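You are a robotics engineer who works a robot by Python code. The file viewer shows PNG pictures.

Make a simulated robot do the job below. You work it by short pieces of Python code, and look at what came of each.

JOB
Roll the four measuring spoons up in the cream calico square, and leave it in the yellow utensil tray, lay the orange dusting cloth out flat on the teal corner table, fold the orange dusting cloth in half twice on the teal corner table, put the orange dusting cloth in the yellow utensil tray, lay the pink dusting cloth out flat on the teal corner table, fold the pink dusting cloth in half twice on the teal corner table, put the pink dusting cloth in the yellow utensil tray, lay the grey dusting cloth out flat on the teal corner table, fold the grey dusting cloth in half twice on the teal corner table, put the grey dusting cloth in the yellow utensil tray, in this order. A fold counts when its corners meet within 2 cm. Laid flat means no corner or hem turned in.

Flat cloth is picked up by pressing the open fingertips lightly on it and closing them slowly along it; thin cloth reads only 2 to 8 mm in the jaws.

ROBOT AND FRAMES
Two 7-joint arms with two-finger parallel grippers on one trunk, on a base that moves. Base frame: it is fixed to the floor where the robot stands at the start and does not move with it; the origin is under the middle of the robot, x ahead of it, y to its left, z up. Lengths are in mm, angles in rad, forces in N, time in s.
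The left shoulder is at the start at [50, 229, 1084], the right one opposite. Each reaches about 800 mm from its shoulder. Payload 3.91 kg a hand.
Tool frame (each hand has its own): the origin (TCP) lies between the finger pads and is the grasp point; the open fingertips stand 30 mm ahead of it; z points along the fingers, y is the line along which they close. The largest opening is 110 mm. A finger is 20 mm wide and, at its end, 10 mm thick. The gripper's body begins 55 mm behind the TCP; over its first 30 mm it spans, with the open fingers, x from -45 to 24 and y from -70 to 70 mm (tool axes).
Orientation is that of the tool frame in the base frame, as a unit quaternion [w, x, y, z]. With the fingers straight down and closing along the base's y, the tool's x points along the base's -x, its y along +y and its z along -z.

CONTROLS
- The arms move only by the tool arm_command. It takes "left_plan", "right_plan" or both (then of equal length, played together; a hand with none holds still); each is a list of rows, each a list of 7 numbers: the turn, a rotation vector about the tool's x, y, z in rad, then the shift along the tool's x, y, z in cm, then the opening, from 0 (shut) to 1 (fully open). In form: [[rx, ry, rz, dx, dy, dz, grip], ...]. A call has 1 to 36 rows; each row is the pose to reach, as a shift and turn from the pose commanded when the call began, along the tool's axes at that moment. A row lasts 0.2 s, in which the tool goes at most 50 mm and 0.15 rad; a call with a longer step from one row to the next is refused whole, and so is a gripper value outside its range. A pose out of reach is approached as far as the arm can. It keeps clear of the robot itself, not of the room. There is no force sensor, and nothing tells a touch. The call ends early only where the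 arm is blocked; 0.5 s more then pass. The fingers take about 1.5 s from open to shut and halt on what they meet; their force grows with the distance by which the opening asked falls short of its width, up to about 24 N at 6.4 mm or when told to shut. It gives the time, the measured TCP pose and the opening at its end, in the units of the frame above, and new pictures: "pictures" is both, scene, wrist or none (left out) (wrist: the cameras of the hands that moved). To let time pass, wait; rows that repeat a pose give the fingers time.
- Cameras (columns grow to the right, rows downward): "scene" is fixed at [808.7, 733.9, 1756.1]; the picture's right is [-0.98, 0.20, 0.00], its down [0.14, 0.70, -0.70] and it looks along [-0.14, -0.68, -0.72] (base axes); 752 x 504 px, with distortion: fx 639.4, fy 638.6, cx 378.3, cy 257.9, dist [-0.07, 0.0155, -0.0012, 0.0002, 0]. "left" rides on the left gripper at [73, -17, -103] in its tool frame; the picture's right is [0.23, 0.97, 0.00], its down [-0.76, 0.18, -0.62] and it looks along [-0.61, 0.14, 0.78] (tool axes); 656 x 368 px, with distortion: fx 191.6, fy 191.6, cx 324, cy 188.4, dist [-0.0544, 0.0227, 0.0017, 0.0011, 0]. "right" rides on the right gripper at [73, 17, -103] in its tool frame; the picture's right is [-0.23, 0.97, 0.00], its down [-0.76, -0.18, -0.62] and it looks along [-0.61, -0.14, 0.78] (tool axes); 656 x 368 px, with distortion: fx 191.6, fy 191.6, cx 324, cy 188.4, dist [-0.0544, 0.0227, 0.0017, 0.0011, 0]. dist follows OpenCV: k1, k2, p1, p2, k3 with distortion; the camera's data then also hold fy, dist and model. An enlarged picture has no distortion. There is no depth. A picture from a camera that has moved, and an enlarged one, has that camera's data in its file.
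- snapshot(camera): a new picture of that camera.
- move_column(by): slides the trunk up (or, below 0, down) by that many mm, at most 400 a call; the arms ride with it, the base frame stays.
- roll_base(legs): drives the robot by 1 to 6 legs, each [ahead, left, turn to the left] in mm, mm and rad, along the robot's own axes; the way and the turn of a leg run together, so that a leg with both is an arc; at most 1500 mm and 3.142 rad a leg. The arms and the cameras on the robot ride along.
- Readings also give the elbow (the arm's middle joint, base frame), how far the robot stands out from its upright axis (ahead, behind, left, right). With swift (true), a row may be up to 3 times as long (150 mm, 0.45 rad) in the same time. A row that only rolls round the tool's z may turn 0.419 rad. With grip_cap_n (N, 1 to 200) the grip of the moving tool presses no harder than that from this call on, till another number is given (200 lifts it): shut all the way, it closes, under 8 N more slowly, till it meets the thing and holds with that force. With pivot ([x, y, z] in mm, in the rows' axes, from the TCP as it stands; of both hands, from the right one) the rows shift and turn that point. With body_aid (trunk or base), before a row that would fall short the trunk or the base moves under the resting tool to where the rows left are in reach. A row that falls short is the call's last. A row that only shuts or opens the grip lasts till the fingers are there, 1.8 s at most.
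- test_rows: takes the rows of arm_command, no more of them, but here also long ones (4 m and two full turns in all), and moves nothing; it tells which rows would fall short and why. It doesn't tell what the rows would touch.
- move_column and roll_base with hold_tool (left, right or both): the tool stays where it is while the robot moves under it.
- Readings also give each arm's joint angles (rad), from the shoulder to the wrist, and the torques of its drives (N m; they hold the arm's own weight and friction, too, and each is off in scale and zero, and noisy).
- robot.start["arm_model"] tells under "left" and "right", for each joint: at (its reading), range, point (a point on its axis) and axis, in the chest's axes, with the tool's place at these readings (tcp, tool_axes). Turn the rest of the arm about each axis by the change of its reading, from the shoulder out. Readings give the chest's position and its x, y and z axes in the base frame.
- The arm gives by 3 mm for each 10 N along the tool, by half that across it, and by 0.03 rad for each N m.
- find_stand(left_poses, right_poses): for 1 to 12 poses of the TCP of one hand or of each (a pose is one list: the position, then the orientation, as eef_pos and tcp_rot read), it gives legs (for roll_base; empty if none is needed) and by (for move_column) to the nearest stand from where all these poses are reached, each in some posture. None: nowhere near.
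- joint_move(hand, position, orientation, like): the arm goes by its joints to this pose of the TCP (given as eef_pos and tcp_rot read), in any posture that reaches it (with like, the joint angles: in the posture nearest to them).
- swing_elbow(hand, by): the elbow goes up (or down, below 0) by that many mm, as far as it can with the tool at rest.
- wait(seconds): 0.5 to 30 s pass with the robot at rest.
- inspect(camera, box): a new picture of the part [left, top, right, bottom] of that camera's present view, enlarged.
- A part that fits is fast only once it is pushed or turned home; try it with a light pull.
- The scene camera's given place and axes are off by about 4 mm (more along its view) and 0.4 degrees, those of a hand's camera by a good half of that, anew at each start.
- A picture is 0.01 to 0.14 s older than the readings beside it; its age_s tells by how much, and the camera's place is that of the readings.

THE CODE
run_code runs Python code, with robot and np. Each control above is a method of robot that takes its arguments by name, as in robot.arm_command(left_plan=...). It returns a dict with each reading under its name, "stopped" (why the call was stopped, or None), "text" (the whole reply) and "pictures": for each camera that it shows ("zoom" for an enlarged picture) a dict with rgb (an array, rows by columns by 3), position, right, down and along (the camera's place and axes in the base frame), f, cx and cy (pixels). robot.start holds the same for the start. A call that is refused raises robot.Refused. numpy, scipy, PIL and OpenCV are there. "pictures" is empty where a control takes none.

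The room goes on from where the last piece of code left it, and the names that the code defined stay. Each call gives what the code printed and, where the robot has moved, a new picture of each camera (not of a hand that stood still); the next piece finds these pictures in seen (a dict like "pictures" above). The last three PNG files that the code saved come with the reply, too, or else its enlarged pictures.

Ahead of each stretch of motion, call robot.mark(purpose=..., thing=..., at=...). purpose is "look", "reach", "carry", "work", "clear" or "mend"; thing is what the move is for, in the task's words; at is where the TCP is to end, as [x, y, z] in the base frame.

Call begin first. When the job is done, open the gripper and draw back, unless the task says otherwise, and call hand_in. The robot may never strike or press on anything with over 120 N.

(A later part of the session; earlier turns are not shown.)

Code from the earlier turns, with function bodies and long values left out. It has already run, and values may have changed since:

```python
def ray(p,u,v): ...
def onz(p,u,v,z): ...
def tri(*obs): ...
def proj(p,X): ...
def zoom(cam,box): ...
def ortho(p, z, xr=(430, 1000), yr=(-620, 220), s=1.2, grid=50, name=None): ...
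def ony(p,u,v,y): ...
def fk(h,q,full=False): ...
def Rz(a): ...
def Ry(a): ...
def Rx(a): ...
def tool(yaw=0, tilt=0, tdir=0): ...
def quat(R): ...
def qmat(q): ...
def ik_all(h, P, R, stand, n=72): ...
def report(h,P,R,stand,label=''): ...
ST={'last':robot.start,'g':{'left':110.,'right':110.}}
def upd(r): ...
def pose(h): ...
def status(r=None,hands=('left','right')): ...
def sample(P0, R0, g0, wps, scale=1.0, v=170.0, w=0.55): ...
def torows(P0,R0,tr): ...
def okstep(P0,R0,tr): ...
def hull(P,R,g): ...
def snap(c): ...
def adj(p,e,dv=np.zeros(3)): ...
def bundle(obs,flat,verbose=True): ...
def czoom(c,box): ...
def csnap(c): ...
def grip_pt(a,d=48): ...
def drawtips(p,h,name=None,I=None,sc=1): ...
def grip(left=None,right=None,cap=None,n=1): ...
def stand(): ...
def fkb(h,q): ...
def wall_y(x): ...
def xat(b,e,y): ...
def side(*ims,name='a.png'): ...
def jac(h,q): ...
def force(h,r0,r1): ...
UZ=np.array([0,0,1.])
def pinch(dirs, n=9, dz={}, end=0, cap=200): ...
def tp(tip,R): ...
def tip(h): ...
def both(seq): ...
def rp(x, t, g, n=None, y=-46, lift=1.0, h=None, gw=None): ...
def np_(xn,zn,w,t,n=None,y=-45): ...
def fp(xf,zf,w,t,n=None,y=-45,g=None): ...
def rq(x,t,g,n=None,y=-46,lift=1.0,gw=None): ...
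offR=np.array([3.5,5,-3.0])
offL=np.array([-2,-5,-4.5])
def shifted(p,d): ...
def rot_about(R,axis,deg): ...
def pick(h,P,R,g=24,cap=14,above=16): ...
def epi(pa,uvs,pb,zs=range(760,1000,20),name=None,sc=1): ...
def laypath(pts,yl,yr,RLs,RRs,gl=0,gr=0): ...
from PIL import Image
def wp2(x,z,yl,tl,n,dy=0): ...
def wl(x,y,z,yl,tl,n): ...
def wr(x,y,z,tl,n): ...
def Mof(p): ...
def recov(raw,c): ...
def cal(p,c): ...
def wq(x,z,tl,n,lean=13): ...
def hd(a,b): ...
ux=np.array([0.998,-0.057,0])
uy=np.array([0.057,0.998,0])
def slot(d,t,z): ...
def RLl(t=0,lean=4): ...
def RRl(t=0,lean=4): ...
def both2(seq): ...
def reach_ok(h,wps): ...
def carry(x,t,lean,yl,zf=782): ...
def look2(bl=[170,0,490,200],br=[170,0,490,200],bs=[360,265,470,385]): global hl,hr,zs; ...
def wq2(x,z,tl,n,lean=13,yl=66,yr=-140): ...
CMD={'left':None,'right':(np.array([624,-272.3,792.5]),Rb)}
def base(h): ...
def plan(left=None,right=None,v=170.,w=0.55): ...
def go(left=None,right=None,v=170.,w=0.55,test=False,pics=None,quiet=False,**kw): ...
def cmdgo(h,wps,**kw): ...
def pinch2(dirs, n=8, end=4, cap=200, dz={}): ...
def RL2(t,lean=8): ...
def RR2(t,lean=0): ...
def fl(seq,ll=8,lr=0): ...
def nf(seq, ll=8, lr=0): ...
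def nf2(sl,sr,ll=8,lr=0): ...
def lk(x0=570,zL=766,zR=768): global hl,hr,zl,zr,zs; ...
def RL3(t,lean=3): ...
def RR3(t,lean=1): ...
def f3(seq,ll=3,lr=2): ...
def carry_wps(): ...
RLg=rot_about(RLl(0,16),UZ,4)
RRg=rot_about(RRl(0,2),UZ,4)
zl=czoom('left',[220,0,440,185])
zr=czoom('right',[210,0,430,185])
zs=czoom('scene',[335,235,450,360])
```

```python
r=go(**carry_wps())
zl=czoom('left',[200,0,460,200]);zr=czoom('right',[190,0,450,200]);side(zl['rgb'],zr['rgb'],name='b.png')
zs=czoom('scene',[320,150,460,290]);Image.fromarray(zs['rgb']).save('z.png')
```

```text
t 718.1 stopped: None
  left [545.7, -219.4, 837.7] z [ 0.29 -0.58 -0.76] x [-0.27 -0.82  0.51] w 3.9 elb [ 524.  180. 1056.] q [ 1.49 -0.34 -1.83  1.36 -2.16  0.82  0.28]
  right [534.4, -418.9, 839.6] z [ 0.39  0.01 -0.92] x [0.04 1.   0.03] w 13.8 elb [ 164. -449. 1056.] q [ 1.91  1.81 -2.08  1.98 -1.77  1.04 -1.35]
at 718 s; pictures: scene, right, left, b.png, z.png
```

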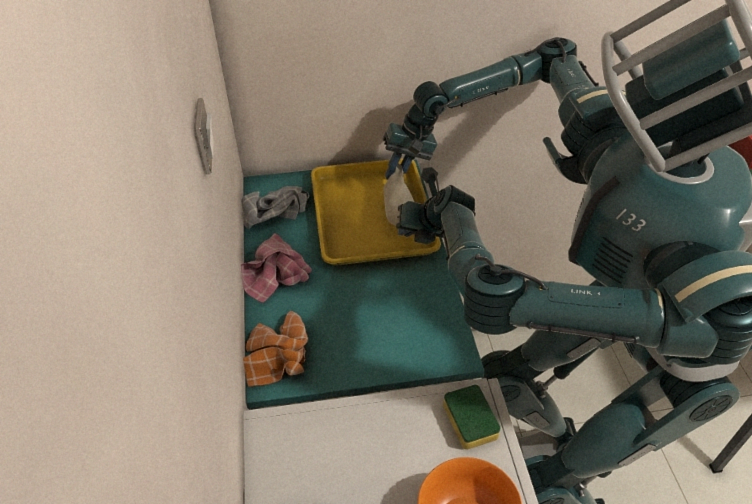

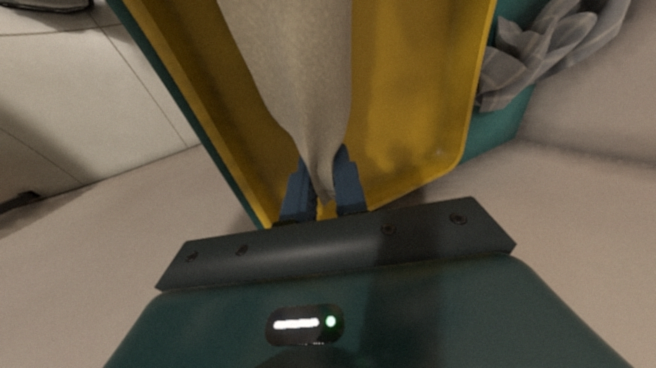

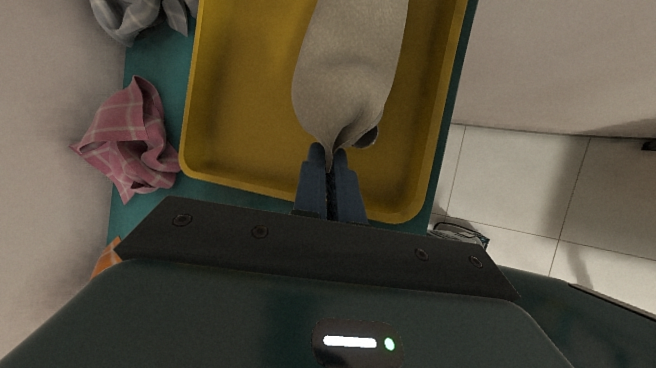

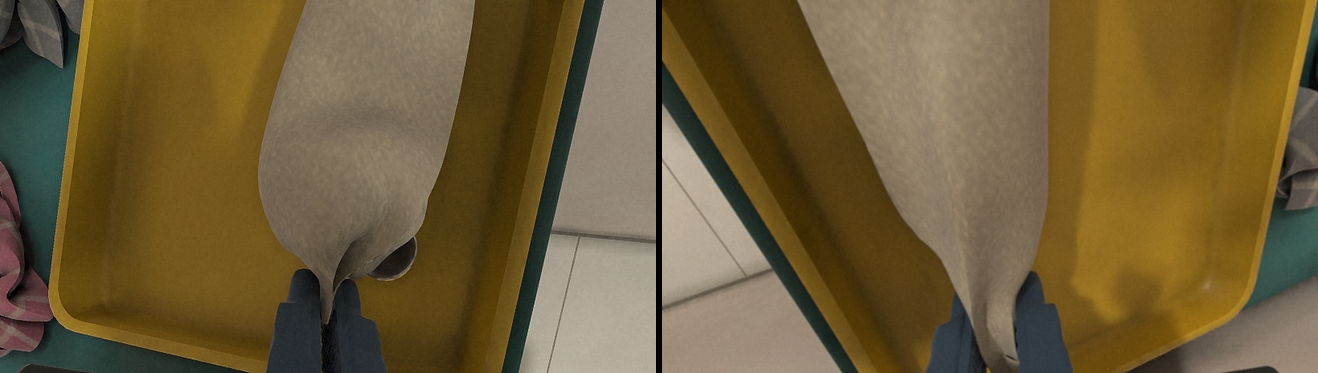

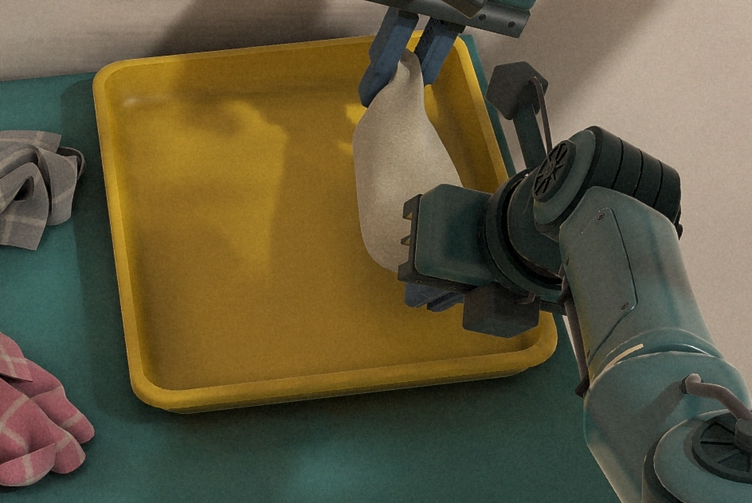

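```python
zl=czoom('left',[325,105,405,165]);Image.fromarray(zl['rgb']).resize((1312,746),Image.LANCZOS).save('b.png')
print([np.round(onz(zl,380,220,z)) for z in (790,800,810,820)]);print(tip('left'),zl['position'])
```

```text
[array([ 518., -258.,  790.]), array([ 517., -256.,  800.]), array([ 517., -254.,  810.]), array([ 517., -251.,  820.])]
[ 554.33717288 -236.69053979  814.75579641] [ 511.65437759 -220.40374329  957.12822118]
at 718 s; pictures: b.png
```

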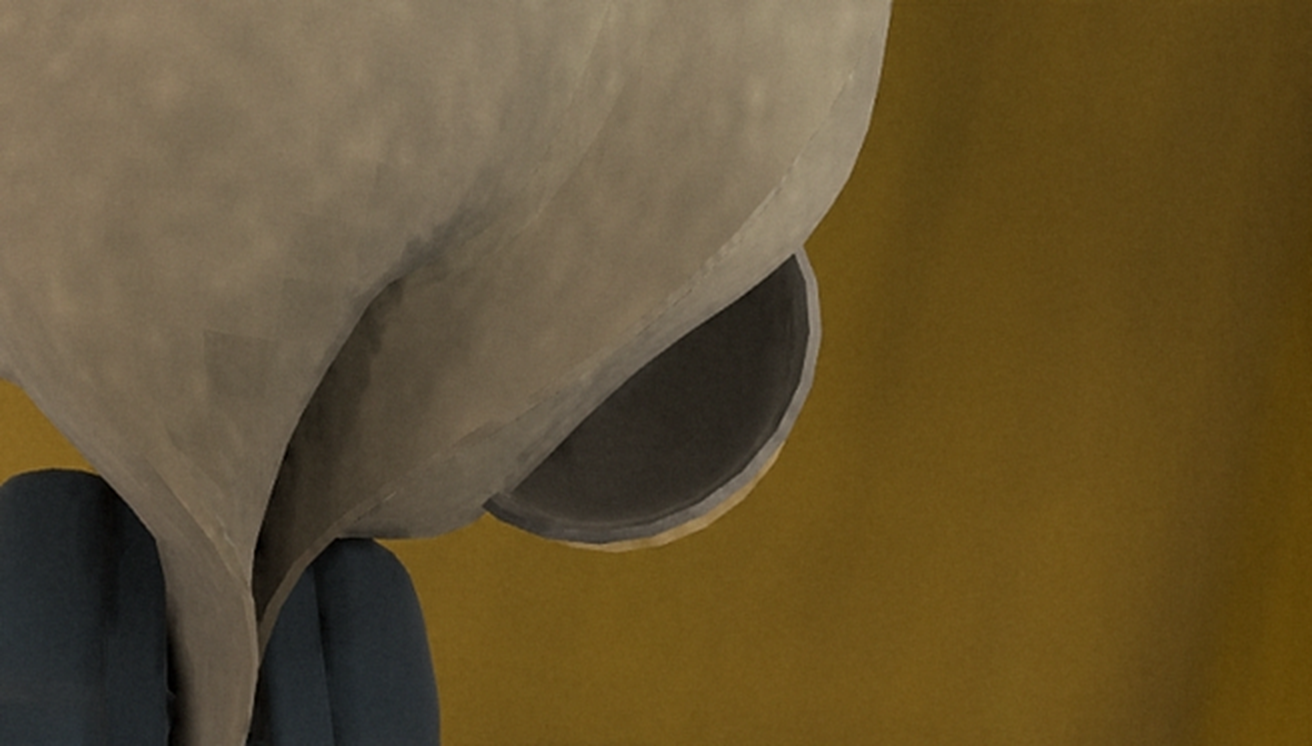

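```python
for ll,tl in((24,18),(27,20),(30,22)):
    CW=[(((553,-240,792),tl+2,(ll+34)/2),((544,-422,789),tl+2,2),2),(((549,-243,772),tl,ll),((540,-426,772.5),tl,2),3)]
    if go(**carry_wps(),test=True): break
r=go(**carry_wps())
zl=czoom('left',[260,60,440,185]);zr=czoom('right',[190,0,450,200]);side(zl['rgb'],zr['rgb'],name='b.png')
zs=czoom('scene',[350,160,450,280]);Image.fromarray(zs['rgb']).save('z.png')
```

```text
left rows 5 min tip z 765 body z 807 max x 607 y -277..-110
right rows 5 min tip z 769 body z 830 max x 582 y -478..-328
left hand would fall short: row 4, 5 (row 4: joint 2 at its end (1 is at the shoulder); short by 5.0 mm and 0.017 rad; no clear posture reaches the last pose from here; it does with the base -71.0 mm ahead and -71.0 to the left; it does with the tool turned by [-0.209, -0.157, 0.017] rad about the base axes; with body_aid the robot looks for a place from which the rows are in reach)
left rows 5 min tip z 764 body z 800 max x 606 y -269..-109
right rows 5 min tip z 769 body z 827 max x 579 y -477..-328
every row is in reach
t 719.7 stopped: None
  left [539.2, -228.8, 799.8] z [ 0.28 -0.48 -0.83] x [-0.21 -0.88  0.43] w 3.9 elb [499. 160. 991.] q [ 1.23 -0.41 -1.68  1.2  -2.26  1.03  0.09]
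  right [528.9, -425.9, 801.3] z [ 0.35  0.01 -0.94] x [0.04 1.   0.03] w 10.8 elb [ 176. -452. 1062.] q [ 1.85  1.76 -2.16  1.91 -1.77  0.95 -1.35]
at 720 s; pictures: scene, right, left, b.png, z.png
```

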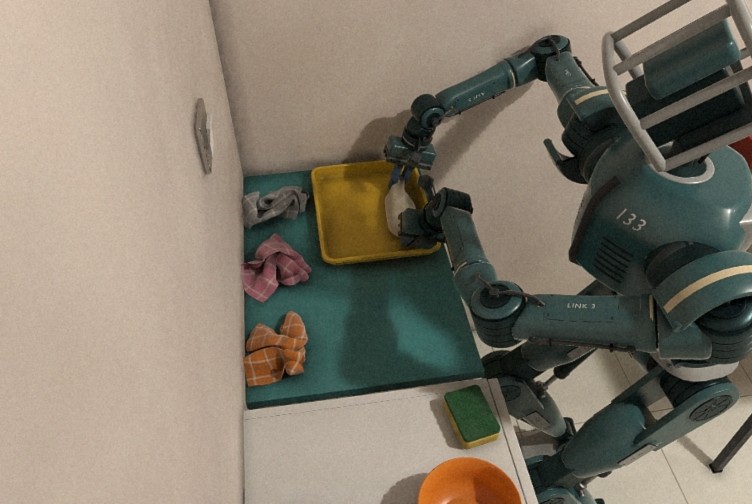

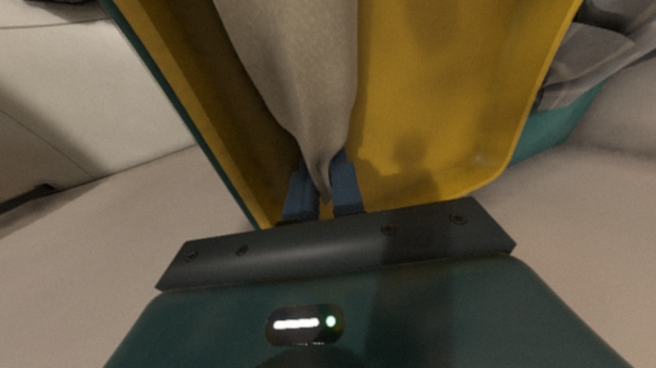

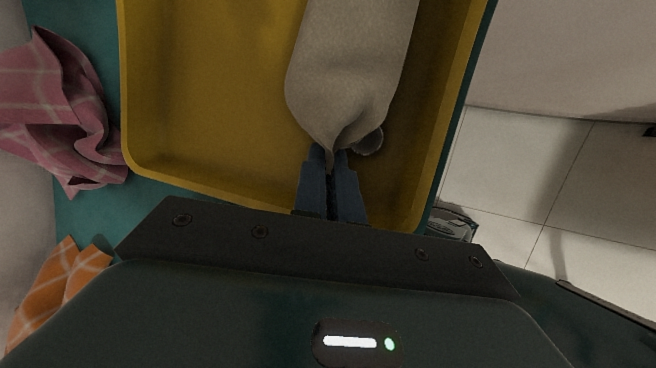

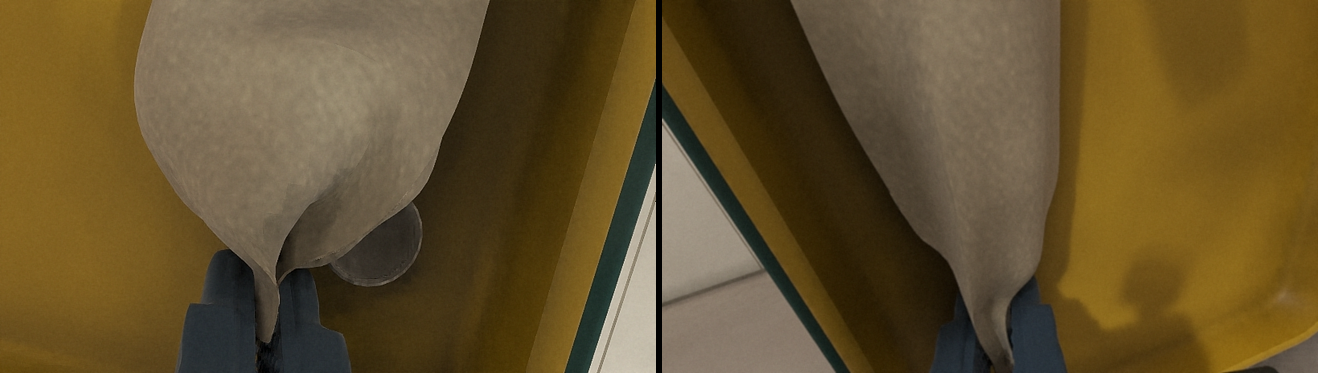

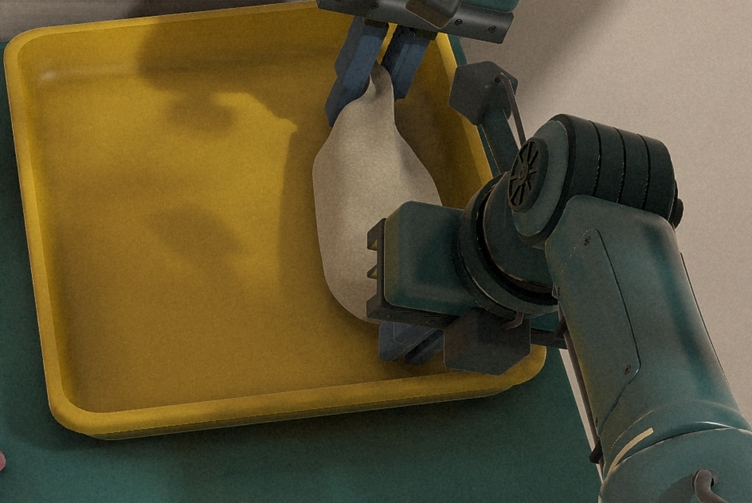

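```python
robot.mark(purpose='clear',thing='rolled cream calico square with the measuring spoons',at=[545,-195,865])
a=RLl(20,27);b=RLl(20,30)
r=go(left=[(tp([556,-243,778],a),a,18,2),(tp([558,-238,800],a),a,24,2),(tp([556,-215,838],b),b,24,3)],grip_cap_n=200) if True else None
zl=czoom('left',[240,20,440,170]);Image.fromarray(zl['rgb']).save('b.png')
zs=czoom('scene',[365,160,450,270]);Image.fromarray(zs['rgb']).save('z.png');print(r['right_width'])
```

```text
t 721.6 stopped: None
  left [546.3, -199.1, 862.6] z [ 0.27 -0.51 -0.82] x [-0.22 -0.86  0.47] w 23.7 elb [ 525.  197. 1018.] q [ 1.34 -0.27 -1.58  1.42 -2.19  1.1   0.1 ]
10.6
at 722 s; pictures: scene, left, b.png, z.png
```

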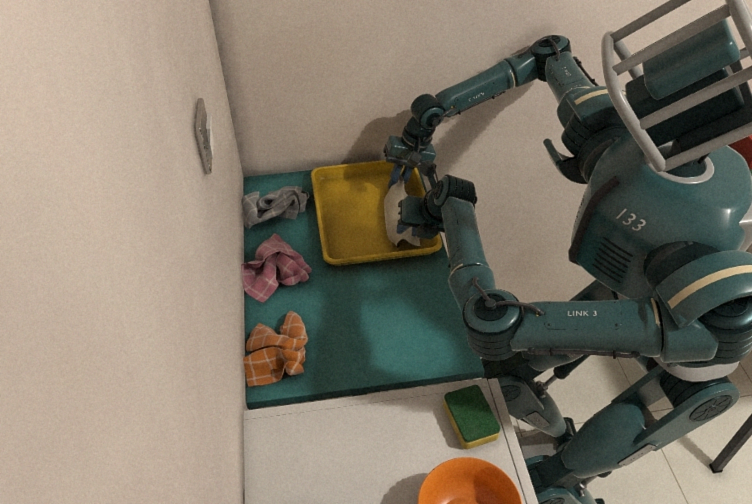

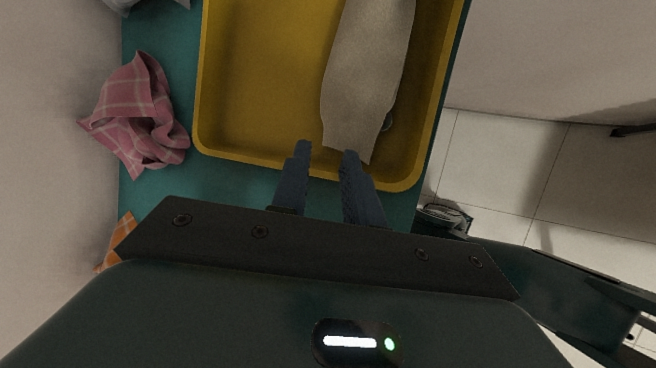

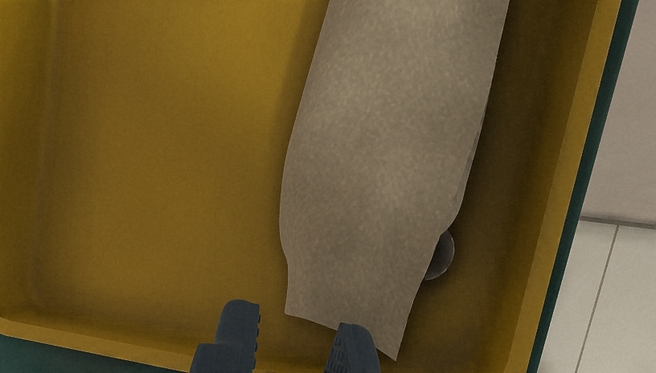

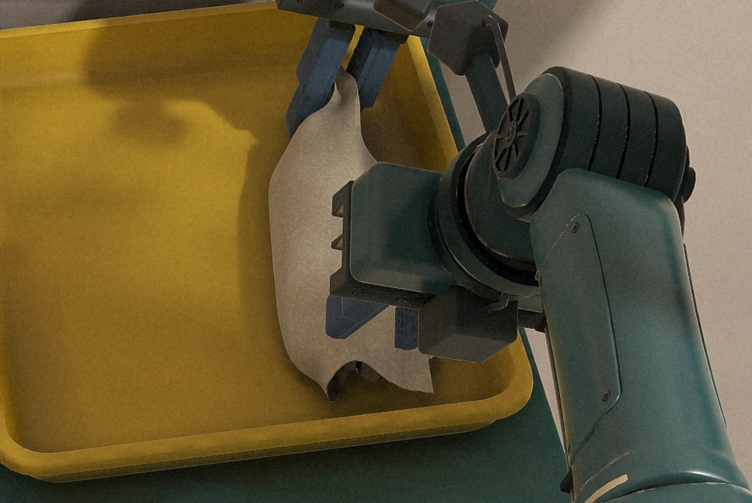

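```python
zl=czoom('left',[330,75,420,165]);zs=czoom('scene',[388,225,432,255]);side(zl['rgb'],zs['rgb'],name='b.png')
hl=csnap('left');ortho(hl,778,(470,620),(-420,-190),5,grid=10,name='a.png')
zr=czoom('right',[150,0,450,200]);Image.fromarray(zr['rgb']).save('z.png')
```

```text
at 722 s; pictures: b.png, a.png, z.png
```

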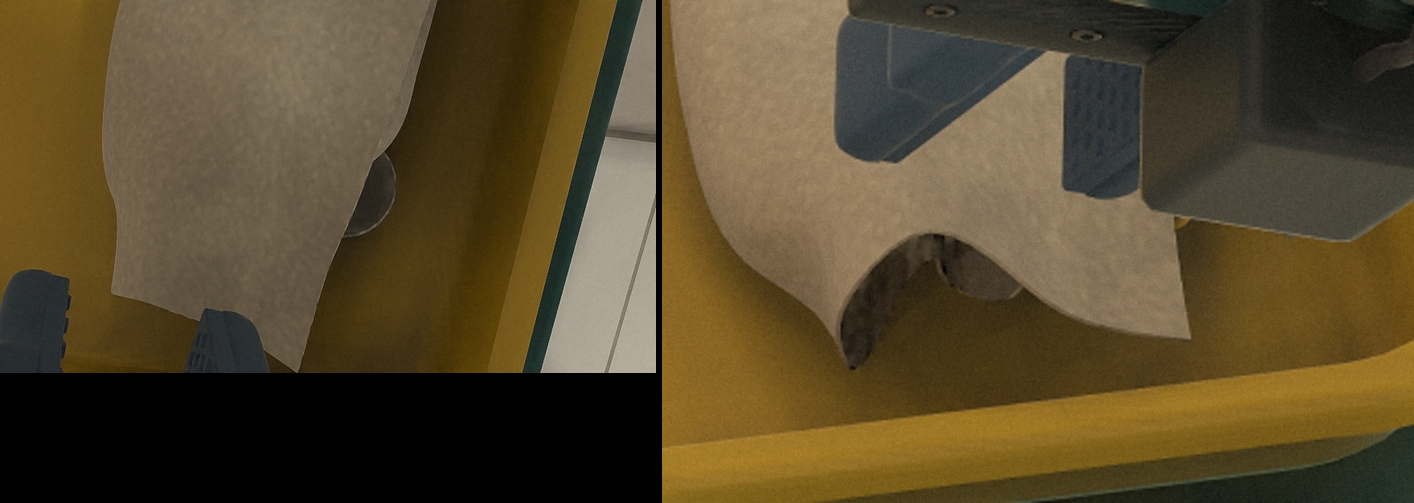

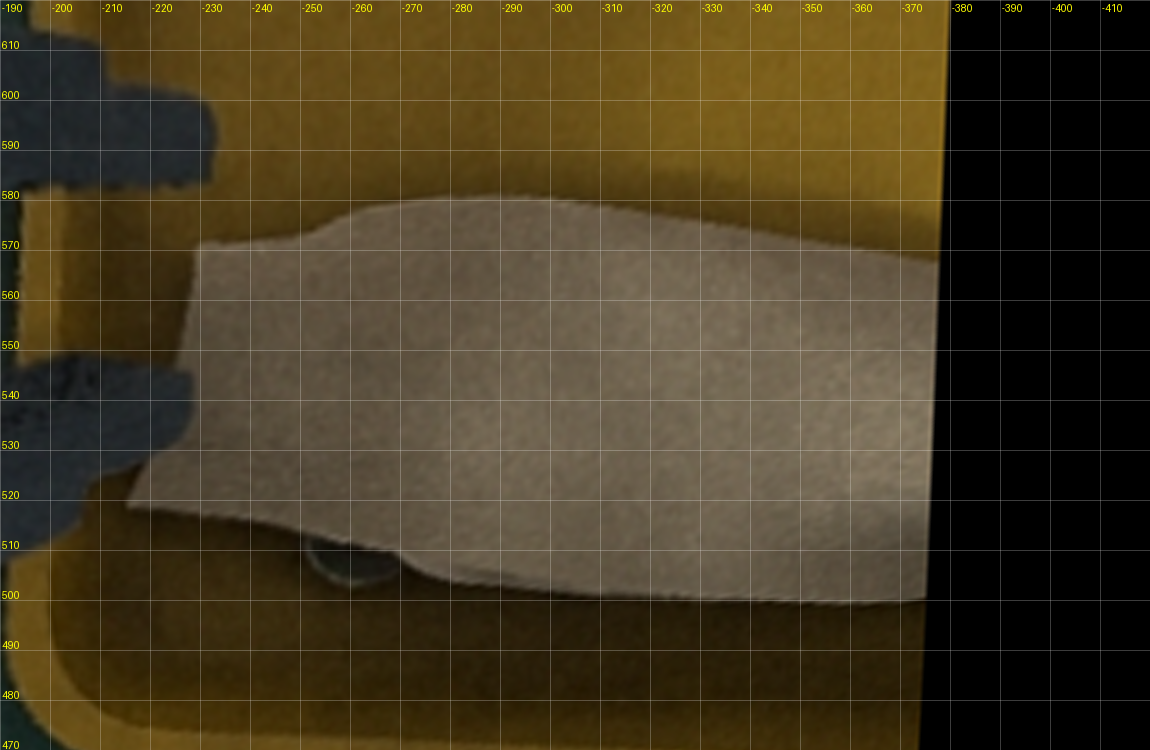

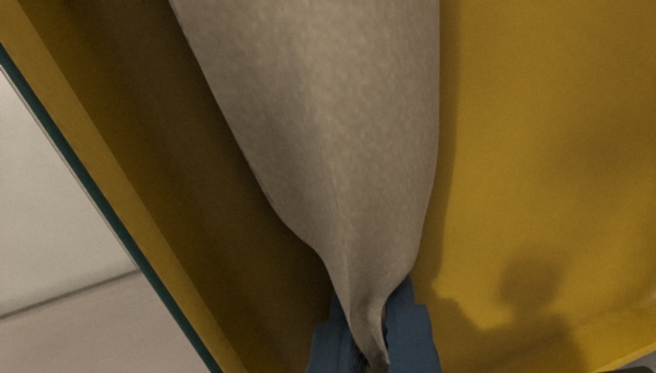

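```python
def tray_clear(P,R,g,off):
    # least clearance (mm, vertical) of gripper points over the tray's near and left rim
    pts=[[x,sy*(g/2+t),z] for x in(-10,10) for sy in(-1,1) for t,z in[(10,30),(10,20),(12,10),(16,0),(18,-15),(20,-30),(22,-45)]]
    pts+=[[x,y,z] for x in np.linspace(-45,24,8) for y in np.linspace(-70,70,15) for z in(-55,-70,-85)]
    W=P+np.array(pts,float)@R.T-off
    c=np.array([474,-184,0]);a=(W-c)@ux;b=-(W-c)@uy
    d=np.minimum(a,b) # distance inside the outer edge
    top=np.where(d<0,768,np.where(d<12,797,np.clip(797-(d-12)*27/15,770,797)))
    top=np.where((a<-12),0,top)
    i=np.argmin(W[:,2]-top);return round(float((W[:,2]-top)[i]),1),np.round(W[i])
for y in(-240,-262,-275):
  for ll,tl in((27,20),(34,10),(34,20),(40,5),(40,15),(45,10)):
    a=RLl(tl,ll);P=tp([515,y,776],a)
    s=robot.test_rows(left_plan=torows(*base('left'),[(P,a,0)]))['text']
    print(y,ll,tl,'OK' if 'every row' in s else s[28:110],tray_clear(P,a,0,offL))
```

```text
-240 27 20 OK (2.8, array([ 510., -226.,  773.]))
-240 34 10 OK (3.3, array([ 509., -226.,  773.]))
-240 34 20 OK (1.8, array([ 510., -226.,  772.]))
-240 40 5 OK (3.2, array([ 508., -227.,  773.]))
-240 40 15 OK (1.7, array([ 509., -227.,  772.]))
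-240 45 10 OK (1.8, array([ 509., -227.,  772.]))
-262 27 20 row 1 (row 1: joint 2 at its end (1 is at the shoulder); short by 28.0 mm and 0.01 (2.8, array([ 510., -248.,  773.]))
-262 34 10 OK (3.3, array([ 509., -248.,  773.]))
-262 34 20 OK (1.8, array([ 510., -248.,  772.]))
-262 40 5 OK (3.2, array([ 508., -249.,  773.]))
-262 40 15 OK (1.7, array([ 509., -249.,  772.]))
-262 45 10 OK (1.8, array([ 509., -249.,  772.]))
-275 27 20 row 1 (row 1: joint 2 at its end (1 is at the shoulder); short by 42.0 mm and 0.01 (2.8, array([ 510., -261.,  773.]))
-275 34 10 row 1 (row 1: joint 2 at its end (1 is at the shoulder); short by 17.0 mm and 0.03 (3.3, array([ 509., -261.,  773.]))
-275 34 20 row 1 (row 1: the arm would meet the robot's body; short by 16.0 mm and 0.017 rad; (1.8, array([ 510., -261.,  772.]))
-275 40 5 OK (3.2, array([ 508., -262.,  773.]))
-275 40 15 OK (1.7, array([ 509., -262.,  772.]))
-275 45 10 OK (1.8, array([ 509., -262.,  772.]))
at 722 s; pictures: scene
```

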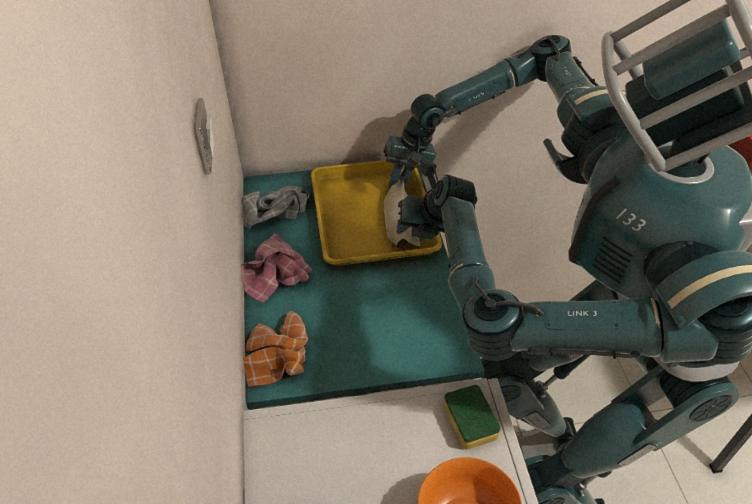

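```python
robot.mark(purpose='mend',thing='white measuring spoon',at=[508,-240,800])
a=RLl(8,39)
for p in([505,-222,803],[505,-243,776],[511,-259,776]): print(tray_clear(tp(p,a),a,0,offL))
W=dict(left=[(tp([512,-210,822],a),a,0,4),(tp([505,-226,797],a),a,0,2),(tp([505,-243,776],a),a,0,3),(tp([511,-260,776],a),a,0,4)])
if go(**W,test=True): r=go(**W)
zl=czoom('left',[240,40,440,190]);zs=czoom('scene',[380,205,445,255]);side(zl['rgb'],zs['rgb'],name='b.png')
```

```text
(18.0, array([ 495., -196.,  815.]))
(2.9, array([ 498., -230.,  773.]))
(2.9, array([ 504., -246.,  773.]))
left rows 13 min tip z 768 body z 804 max x 604 y -268..-70
every row is in reach
t 724.5 stopped: None
  left [506.5, -240.4, 799.1] z [ 0.07 -0.63 -0.77] x [-0.13 -0.77  0.62] w 0.0 elb [497. 180. 961.] q [ 1.13 -0.34 -1.61  1.25 -2.15  0.87  0.02]
at 725 s; pictures: scene, left, b.png
```

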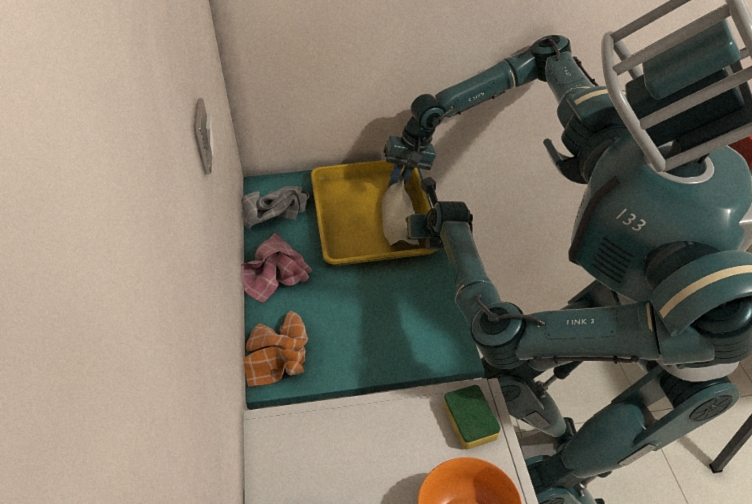

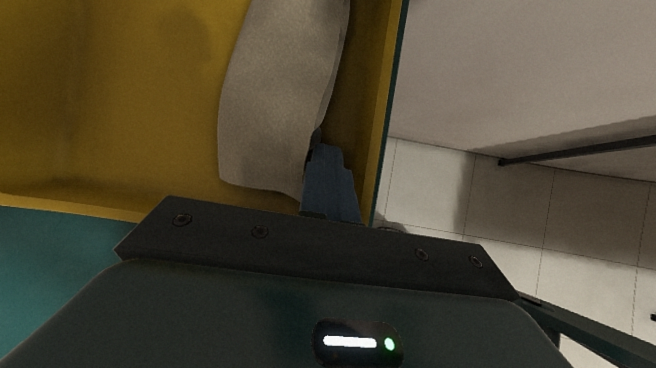

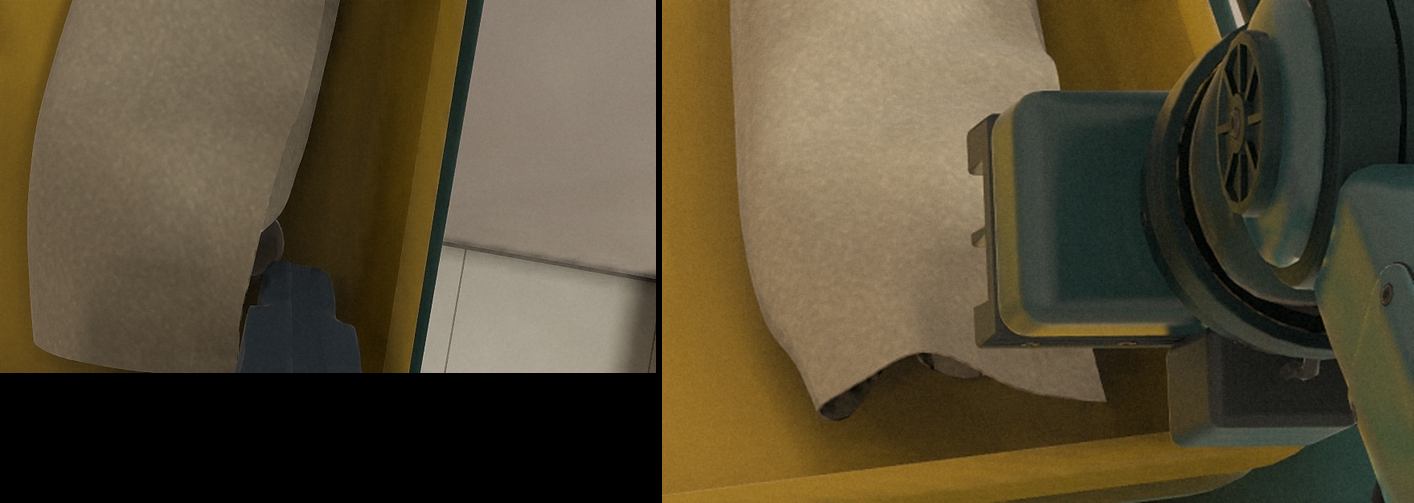

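```python
def gap_hands(PL_,RL_,gl,PR_,RR_,gr):
    def pts(P,R,g,s):
        p=[[x,sy*(g/2+t),z] for x in(-10,10) for sy in(-1,1) for t,z in[(0,30),(10,30),(10,20),(12,10),(16,0),(18,-15),(20,-30),(22,-45)]]
        p+=[[x,y,z] for x in np.linspace(-45,24,5) for y in np.linspace(-70,70,9) for z in(-55,-70,-85)]
        p+=[[x,s*17+y,z] for x in(30,55,75,95) for y in(-22,0,22) for z in(-90,-110,-130)]
        p+=[[40*np.cos(a),40*np.sin(a),z] for a in np.arange(0,6.28,.6) for z in(-110,-150,-190,-230)]
        return P+np.array(p,float)@R.T
    A=pts(PL_,RL_,gl,-1);B=pts(PR_,RR_,gr,1);D=np.linalg.norm(A[:,None]-B[None],axis=2);i=np.unravel_index(D.argmin(),D.shape)
    return round(float(D.min()),1),np.round(A[i[0]]),np.round(B[i[1]])
PLn,RLn=pose('left')
for t,l in((-25,30),(-30,20),(-30,30),(-35,10)):
    b=RRl(t,l);P=tp([566,-236,775],b)
    s=robot.test_rows(right_plan=torows(*base('right'),[(tp([566,-300,850],b),b,0),(P,b,0)]))['text']
    print(t,l,gap_hands(PLn,RLn,0,P,b,0),s[:150])
robot.mark(purpose='mend',thing='rolled cream calico square with the measuring spoons',at=[590,-300,860])
b0=RRl(20,2);b1=RRl(0,12);b2=RRl(-25,25)
r=go(right=[(tp([540,-428,776],b0),b0,30,2),(tp([538,-428,805],b0),b0,34,2),(tp([558,-385,835],b1),b1,20,4),(tp([585,-305,830],b2),b2,0,6)],grip_cap_n=200)
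hl=csnap('left');hr=csnap('right');side(ortho(hl,780,(470,640),(-340,-190),4,grid=10),ortho(hr,783,(470,640),(-340,-190),4,grid=10),name='a.png')
zs=czoom('scene',[350,160,450,270]);Image.fromarray(zs['rgb']).save('z.png')
```

```text
-25 30 (29.8, array([ 569., -228.,  866.]), array([ 569., -258.,  867.])) every row is in reach
-30 20 (18.5, array([ 569., -228.,  866.]), array([ 579., -243.,  869.])) every row is in reach
-30 30 (31.3, array([ 569., -228.,  866.]), array([ 577., -258.,  867.])) every row is in reach
-35 10 (10.6, array([ 568., -219.,  877.]), array([ 574., -228.,  877.])) every row is in reach
t 727.8 stopped: None
  right [595.4, -317.3, 855.0] z [-0.36  0.44 -0.82] x [0.23 0.89 0.38] w 0.0 elb [ 376. -417. 1100.] q [ 1.72  1.08 -2.06  1.28 -0.89  1.6  -1.36]
at 729 s; pictures: scene, right, a.png, z.png
```

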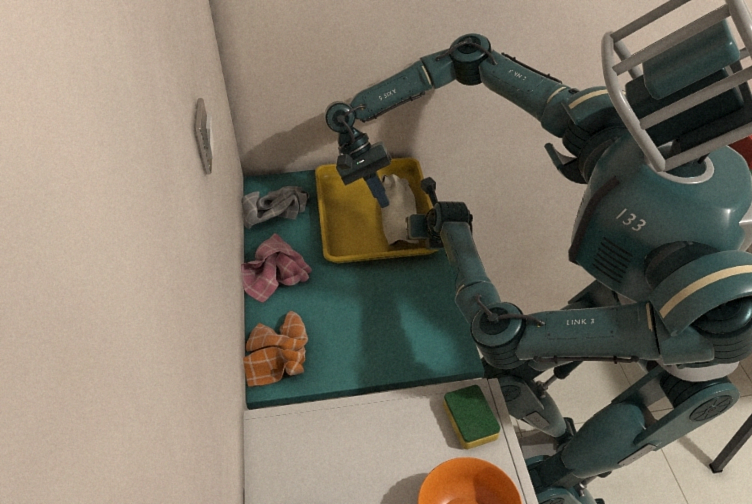

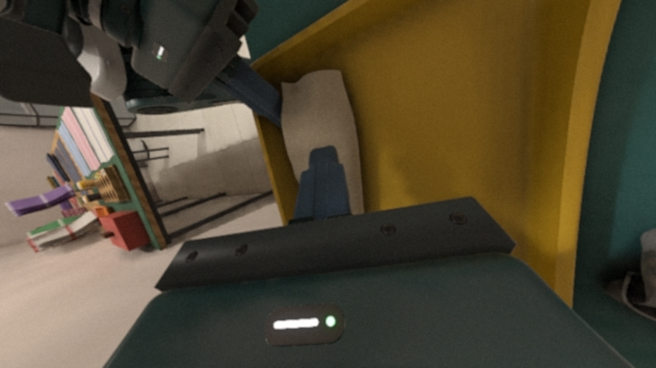

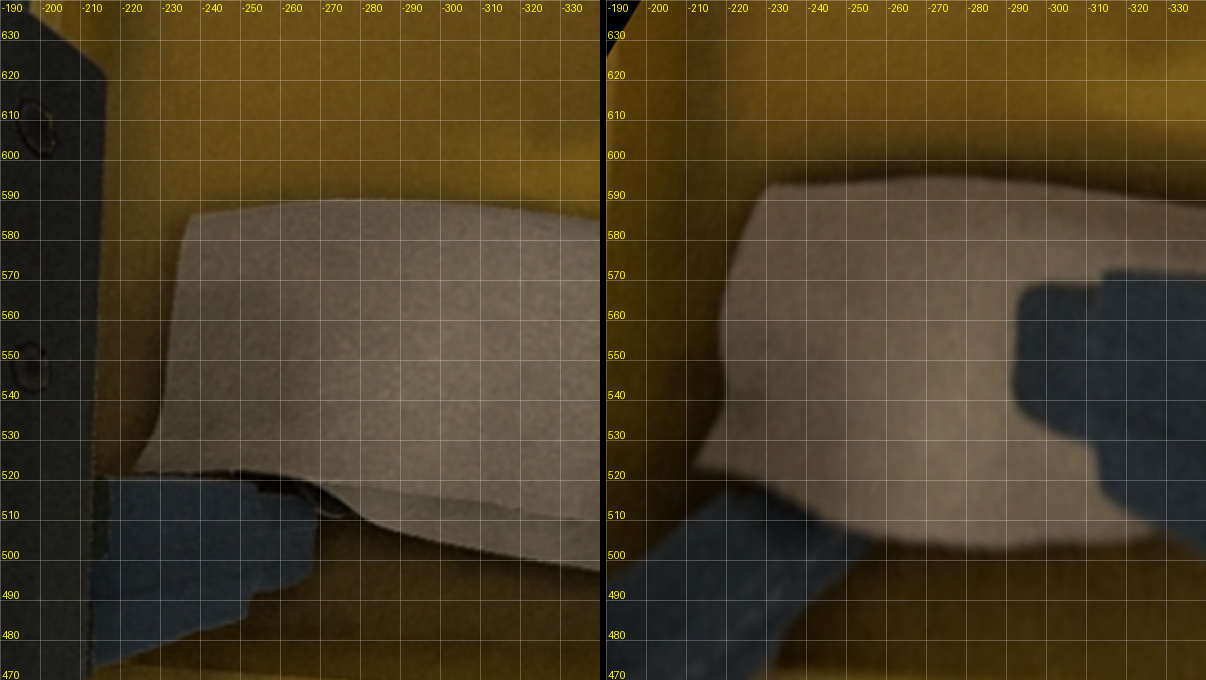

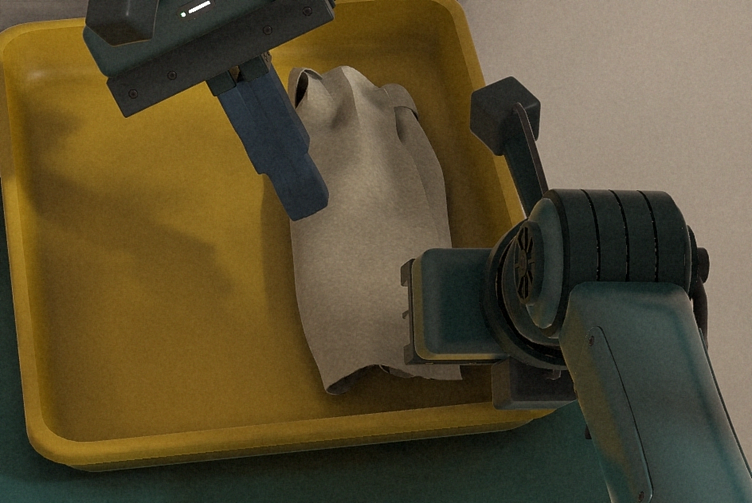

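```python
s=csnap('scene');s0=cal(robot.start['pictures']['scene'],'scene')
side(ortho(s0,797,(430,780),(-560,-150),1.6,grid=50),ortho(s,797,(430,780),(-560,-150),1.6,grid=50),name='a.png')
status();print(CMD['left'][0],tray_clear(*pose('left'),0,offL))
```

```text
t 727.8 stopped: None
  left [506.8, -240.3, 798.8] z [ 0.07 -0.64 -0.77] x [-0.13 -0.77  0.62] w 0.0 elb [497. 180. 961.] q [ 1.13 -0.34 -1.61  1.25 -2.15  0.87  0.02]
  right [595.4, -317.3, 855.0] z [-0.36  0.44 -0.82] x [0.23 0.89 0.38] w 0.0 elb [ 376. -417. 1100.] q [ 1.72  1.08 -2.06  1.28 -0.89  1.6  -1.36]
[ 508.83708494 -240.96608714  799.08748491] (2.6, array([ 502., -246.,  773.]))
at 732 s; pictures: a.png
```

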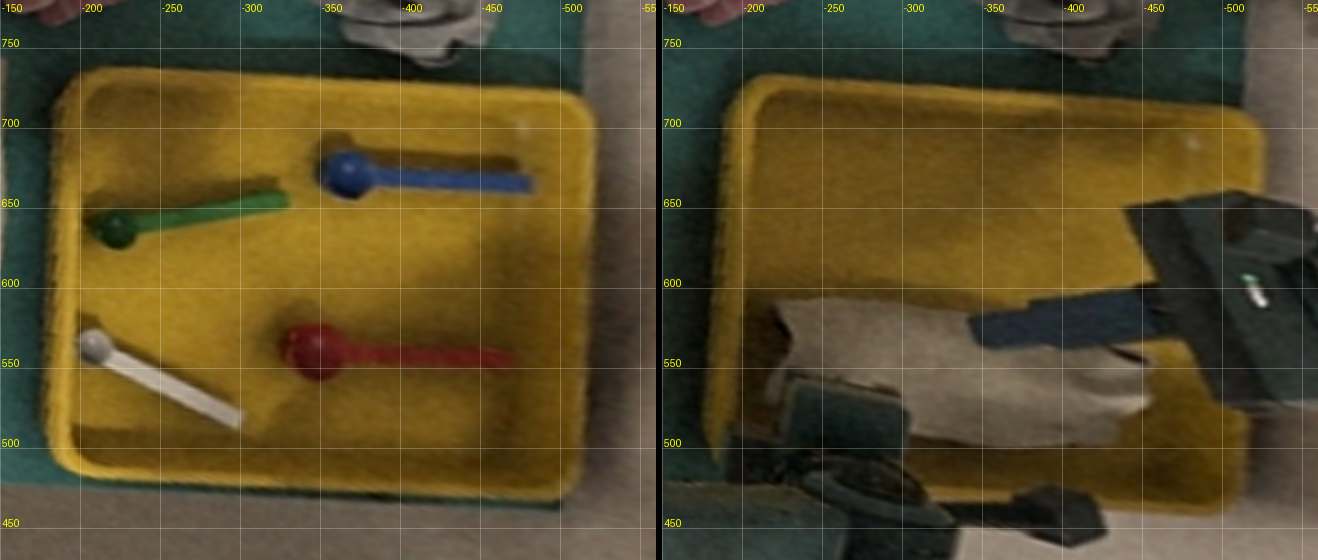

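```python
b=RRl(-27,28);T=np.array([551,-222,775.5])
lo=hull(tp(T,b),b,0)[0];print('lowest corner',lo[lo[:,2].argmin()].round(1),gap_hands(PLn,RLn,0,tp(T,b),b,0))
robot.mark(purpose='mend',thing='white measuring spoon',at=[float(v) for v in tp(T,b)])
r0=ST['last']
r=go(right=[(tp(T+[10,-22,42],b),b,0,4),(tp(T+[2,-2,14],b),b,0,2),(tp(T,b),b,0,3)])
print(tip('right'))
a=RLl(8,41)
if not r['stopped']:
    W=dict(left=[(tp([515,-272,776],a),a,0,5)])
    if go(**W,test=True): r=go(**W)
zl=czoom('left',[240,60,400,180]);zr=czoom('right',[200,60,400,210]);side(zl['rgb'],zr['rgb'],name='b.png')
zs=czoom('scene',[380,205,445,255]);Image.fromarray(zs['rgb']).save('z.png')
```

```text
lowest corner [ 557.3 -231.2  766.8] (15.5, array([ 569., -228.,  866.]), array([ 574., -242.,  860.]))
t 734.5 stopped: None
  right [562.2, -236.1, 799.4] z [-0.37  0.49 -0.79] x [0.27 0.87 0.42] w 0.0 elb [ 378. -416. 1083.] q [ 1.62  1.07 -2.08  1.53 -0.86  1.35 -1.22]
[ 551.08231252 -221.29821938  775.7927063 ]
left rows 5 min tip z 768 body z 801 max x 585 y -280..-121
every row is in reach
t 735.9 stopped: None
  left [510.5, -252.3, 798.7] z [ 0.06 -0.66 -0.75] x [-0.14 -0.75  0.65] w 0.0 elb [493. 173. 960.] q [ 1.12 -0.36 -1.6   1.19 -2.13  0.82 -0.02]
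at 737 s; pictures: scene, right, left, b.png, z.png
```

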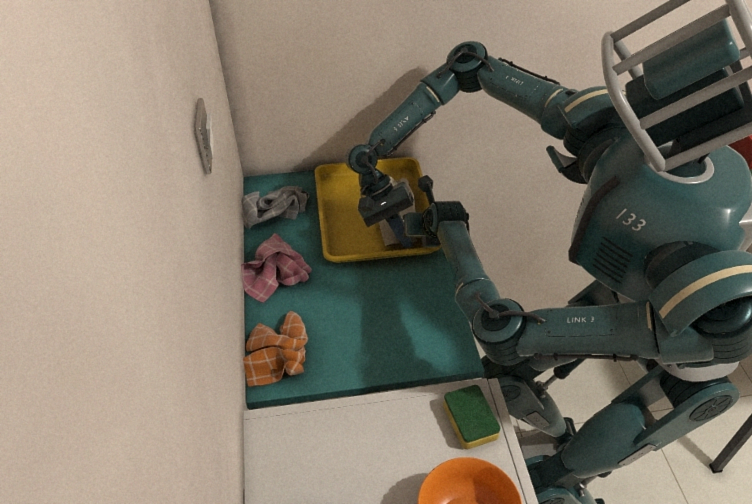

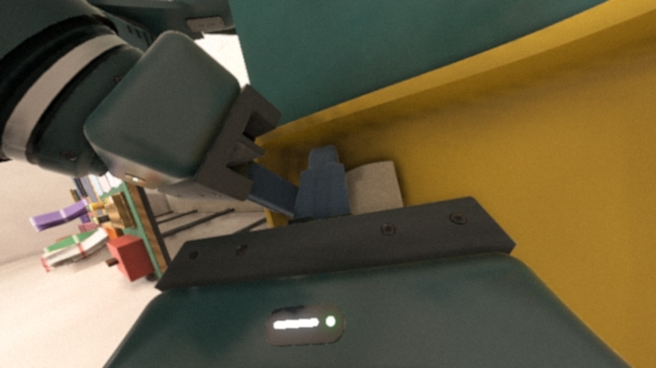

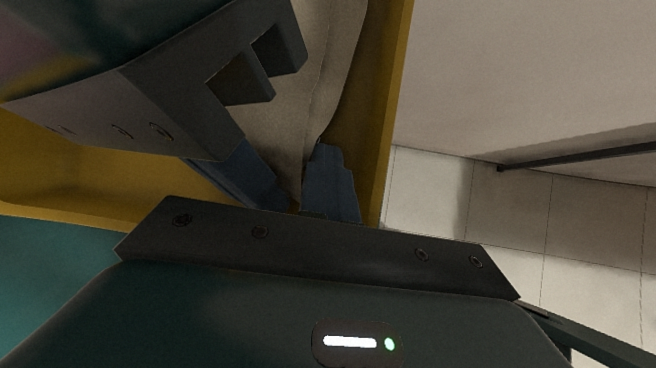

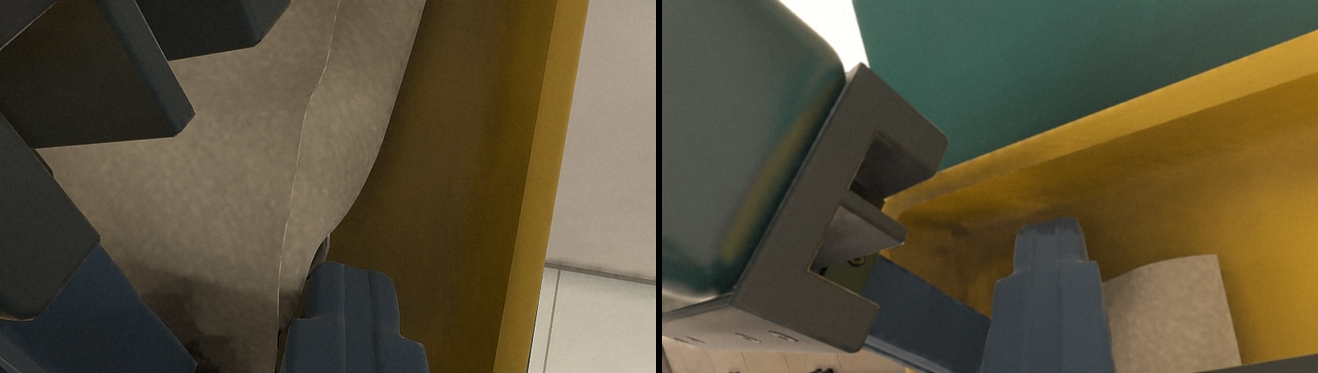

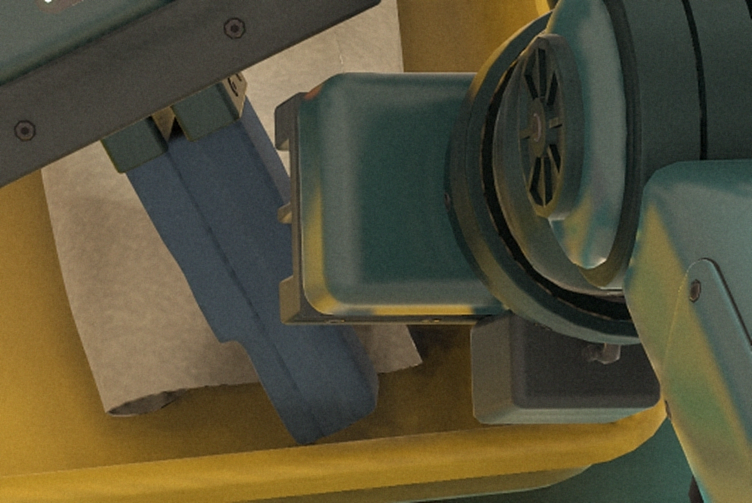

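```python
sR=shifted(zs,offR);sL=shifted(zs,offL)
print('far corner',tri((zr,555,255),(sR,107,413)))
for u,v in((107,413),(180,392),(245,383),(380,372),(422,362)): print((u,v),onz(sR,u,v,772).round(),onz(sR,u,v,780).round())
print('finger corner',onz(sR,305,443,767).round())
print('bowl',onz(zl,328,245,777).round())
```

```text
far corner (array([ 597.97989292, -234.13899479,  771.08207325]), [0.6, 0.6])
(107, 413) [ 598. -233.  772.] [ 599. -226.  780.]
(180, 392) [ 581. -237.  772.] [ 582. -229.  780.]
(245, 383) [ 566. -236.  772.] [ 568. -228.  780.]
(380, 372) [ 536. -234.  772.] [ 539. -226.  780.]
(422, 362) [ 527. -235.  772.] [ 529. -227.  780.]
finger corner [ 556. -220.  767.]
bowl [ 516. -286.  777.]
at 737 s; pictures: none, as the robot has not moved
```

```python
b=RRl(-27,28);a=RLl(8,41)
T=np.array([551,-238,774.2])
print(gap_hands(*pose('left'),0,tp(T,b),b,0))
r=go(right=[(tp([551,-226,786],b),b,0,2),(tp(T+[0,0,10],b),b,0,2),(tp(T,b),b,0,2)],left=[(tp([511,-262,776],a),a,0,2),(tp([508,-250,777],a),a,0,4)])
print(tip('right'),tip('left'))
r=go(right=[(tp(T+[0,17,0.5],b),b,0,5)])
print(tip('right'),tip('left'))
zl=czoom('left',[240,60,400,180]);zr=czoom('right',[200,60,400,210]);side(zl['rgb'],zr['rgb'],name='b.png')
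zs=czoom('scene',[380,205,445,255]);Image.fromarray(zs['rgb']).save('z.png')
```

```text
(19.3, array([ 524., -252.,  786.]), array([ 543., -251.,  782.]))
t 741.7 stopped: None
  left [504.5, -229.9, 799.3] z [ 0.06 -0.66 -0.75] x [-0.14 -0.75  0.65] w 0.0 elb [502. 195. 956.] q [ 1.12 -0.28 -1.61  1.32 -2.18  0.85  0.04]
  right [562.3, -252.1, 800.3] z [-0.37  0.49 -0.79] x [0.27 0.87 0.42] w 0.0 elb [ 373. -419. 1082.] q [ 1.61  1.09 -2.07  1.5  -0.87  1.38 -1.25]
[ 551.18231252 -237.29821938  776.6927063 ] [ 506.32095793 -249.64196297  776.78469386]
t 743.0 stopped: None
  right [562.4, -235.8, 800.1] z [-0.37  0.49 -0.79] x [0.27 0.87 0.42] w 0.0 elb [ 379. -416. 1085.] q [ 1.63  1.07 -2.1   1.53 -0.86  1.34 -1.22]
[ 551.21514843 -221.04906913  776.49260426] [ 506.22095793 -249.44196297  776.78469386]
at 744 s; pictures: scene, left, b.png, z.png
```

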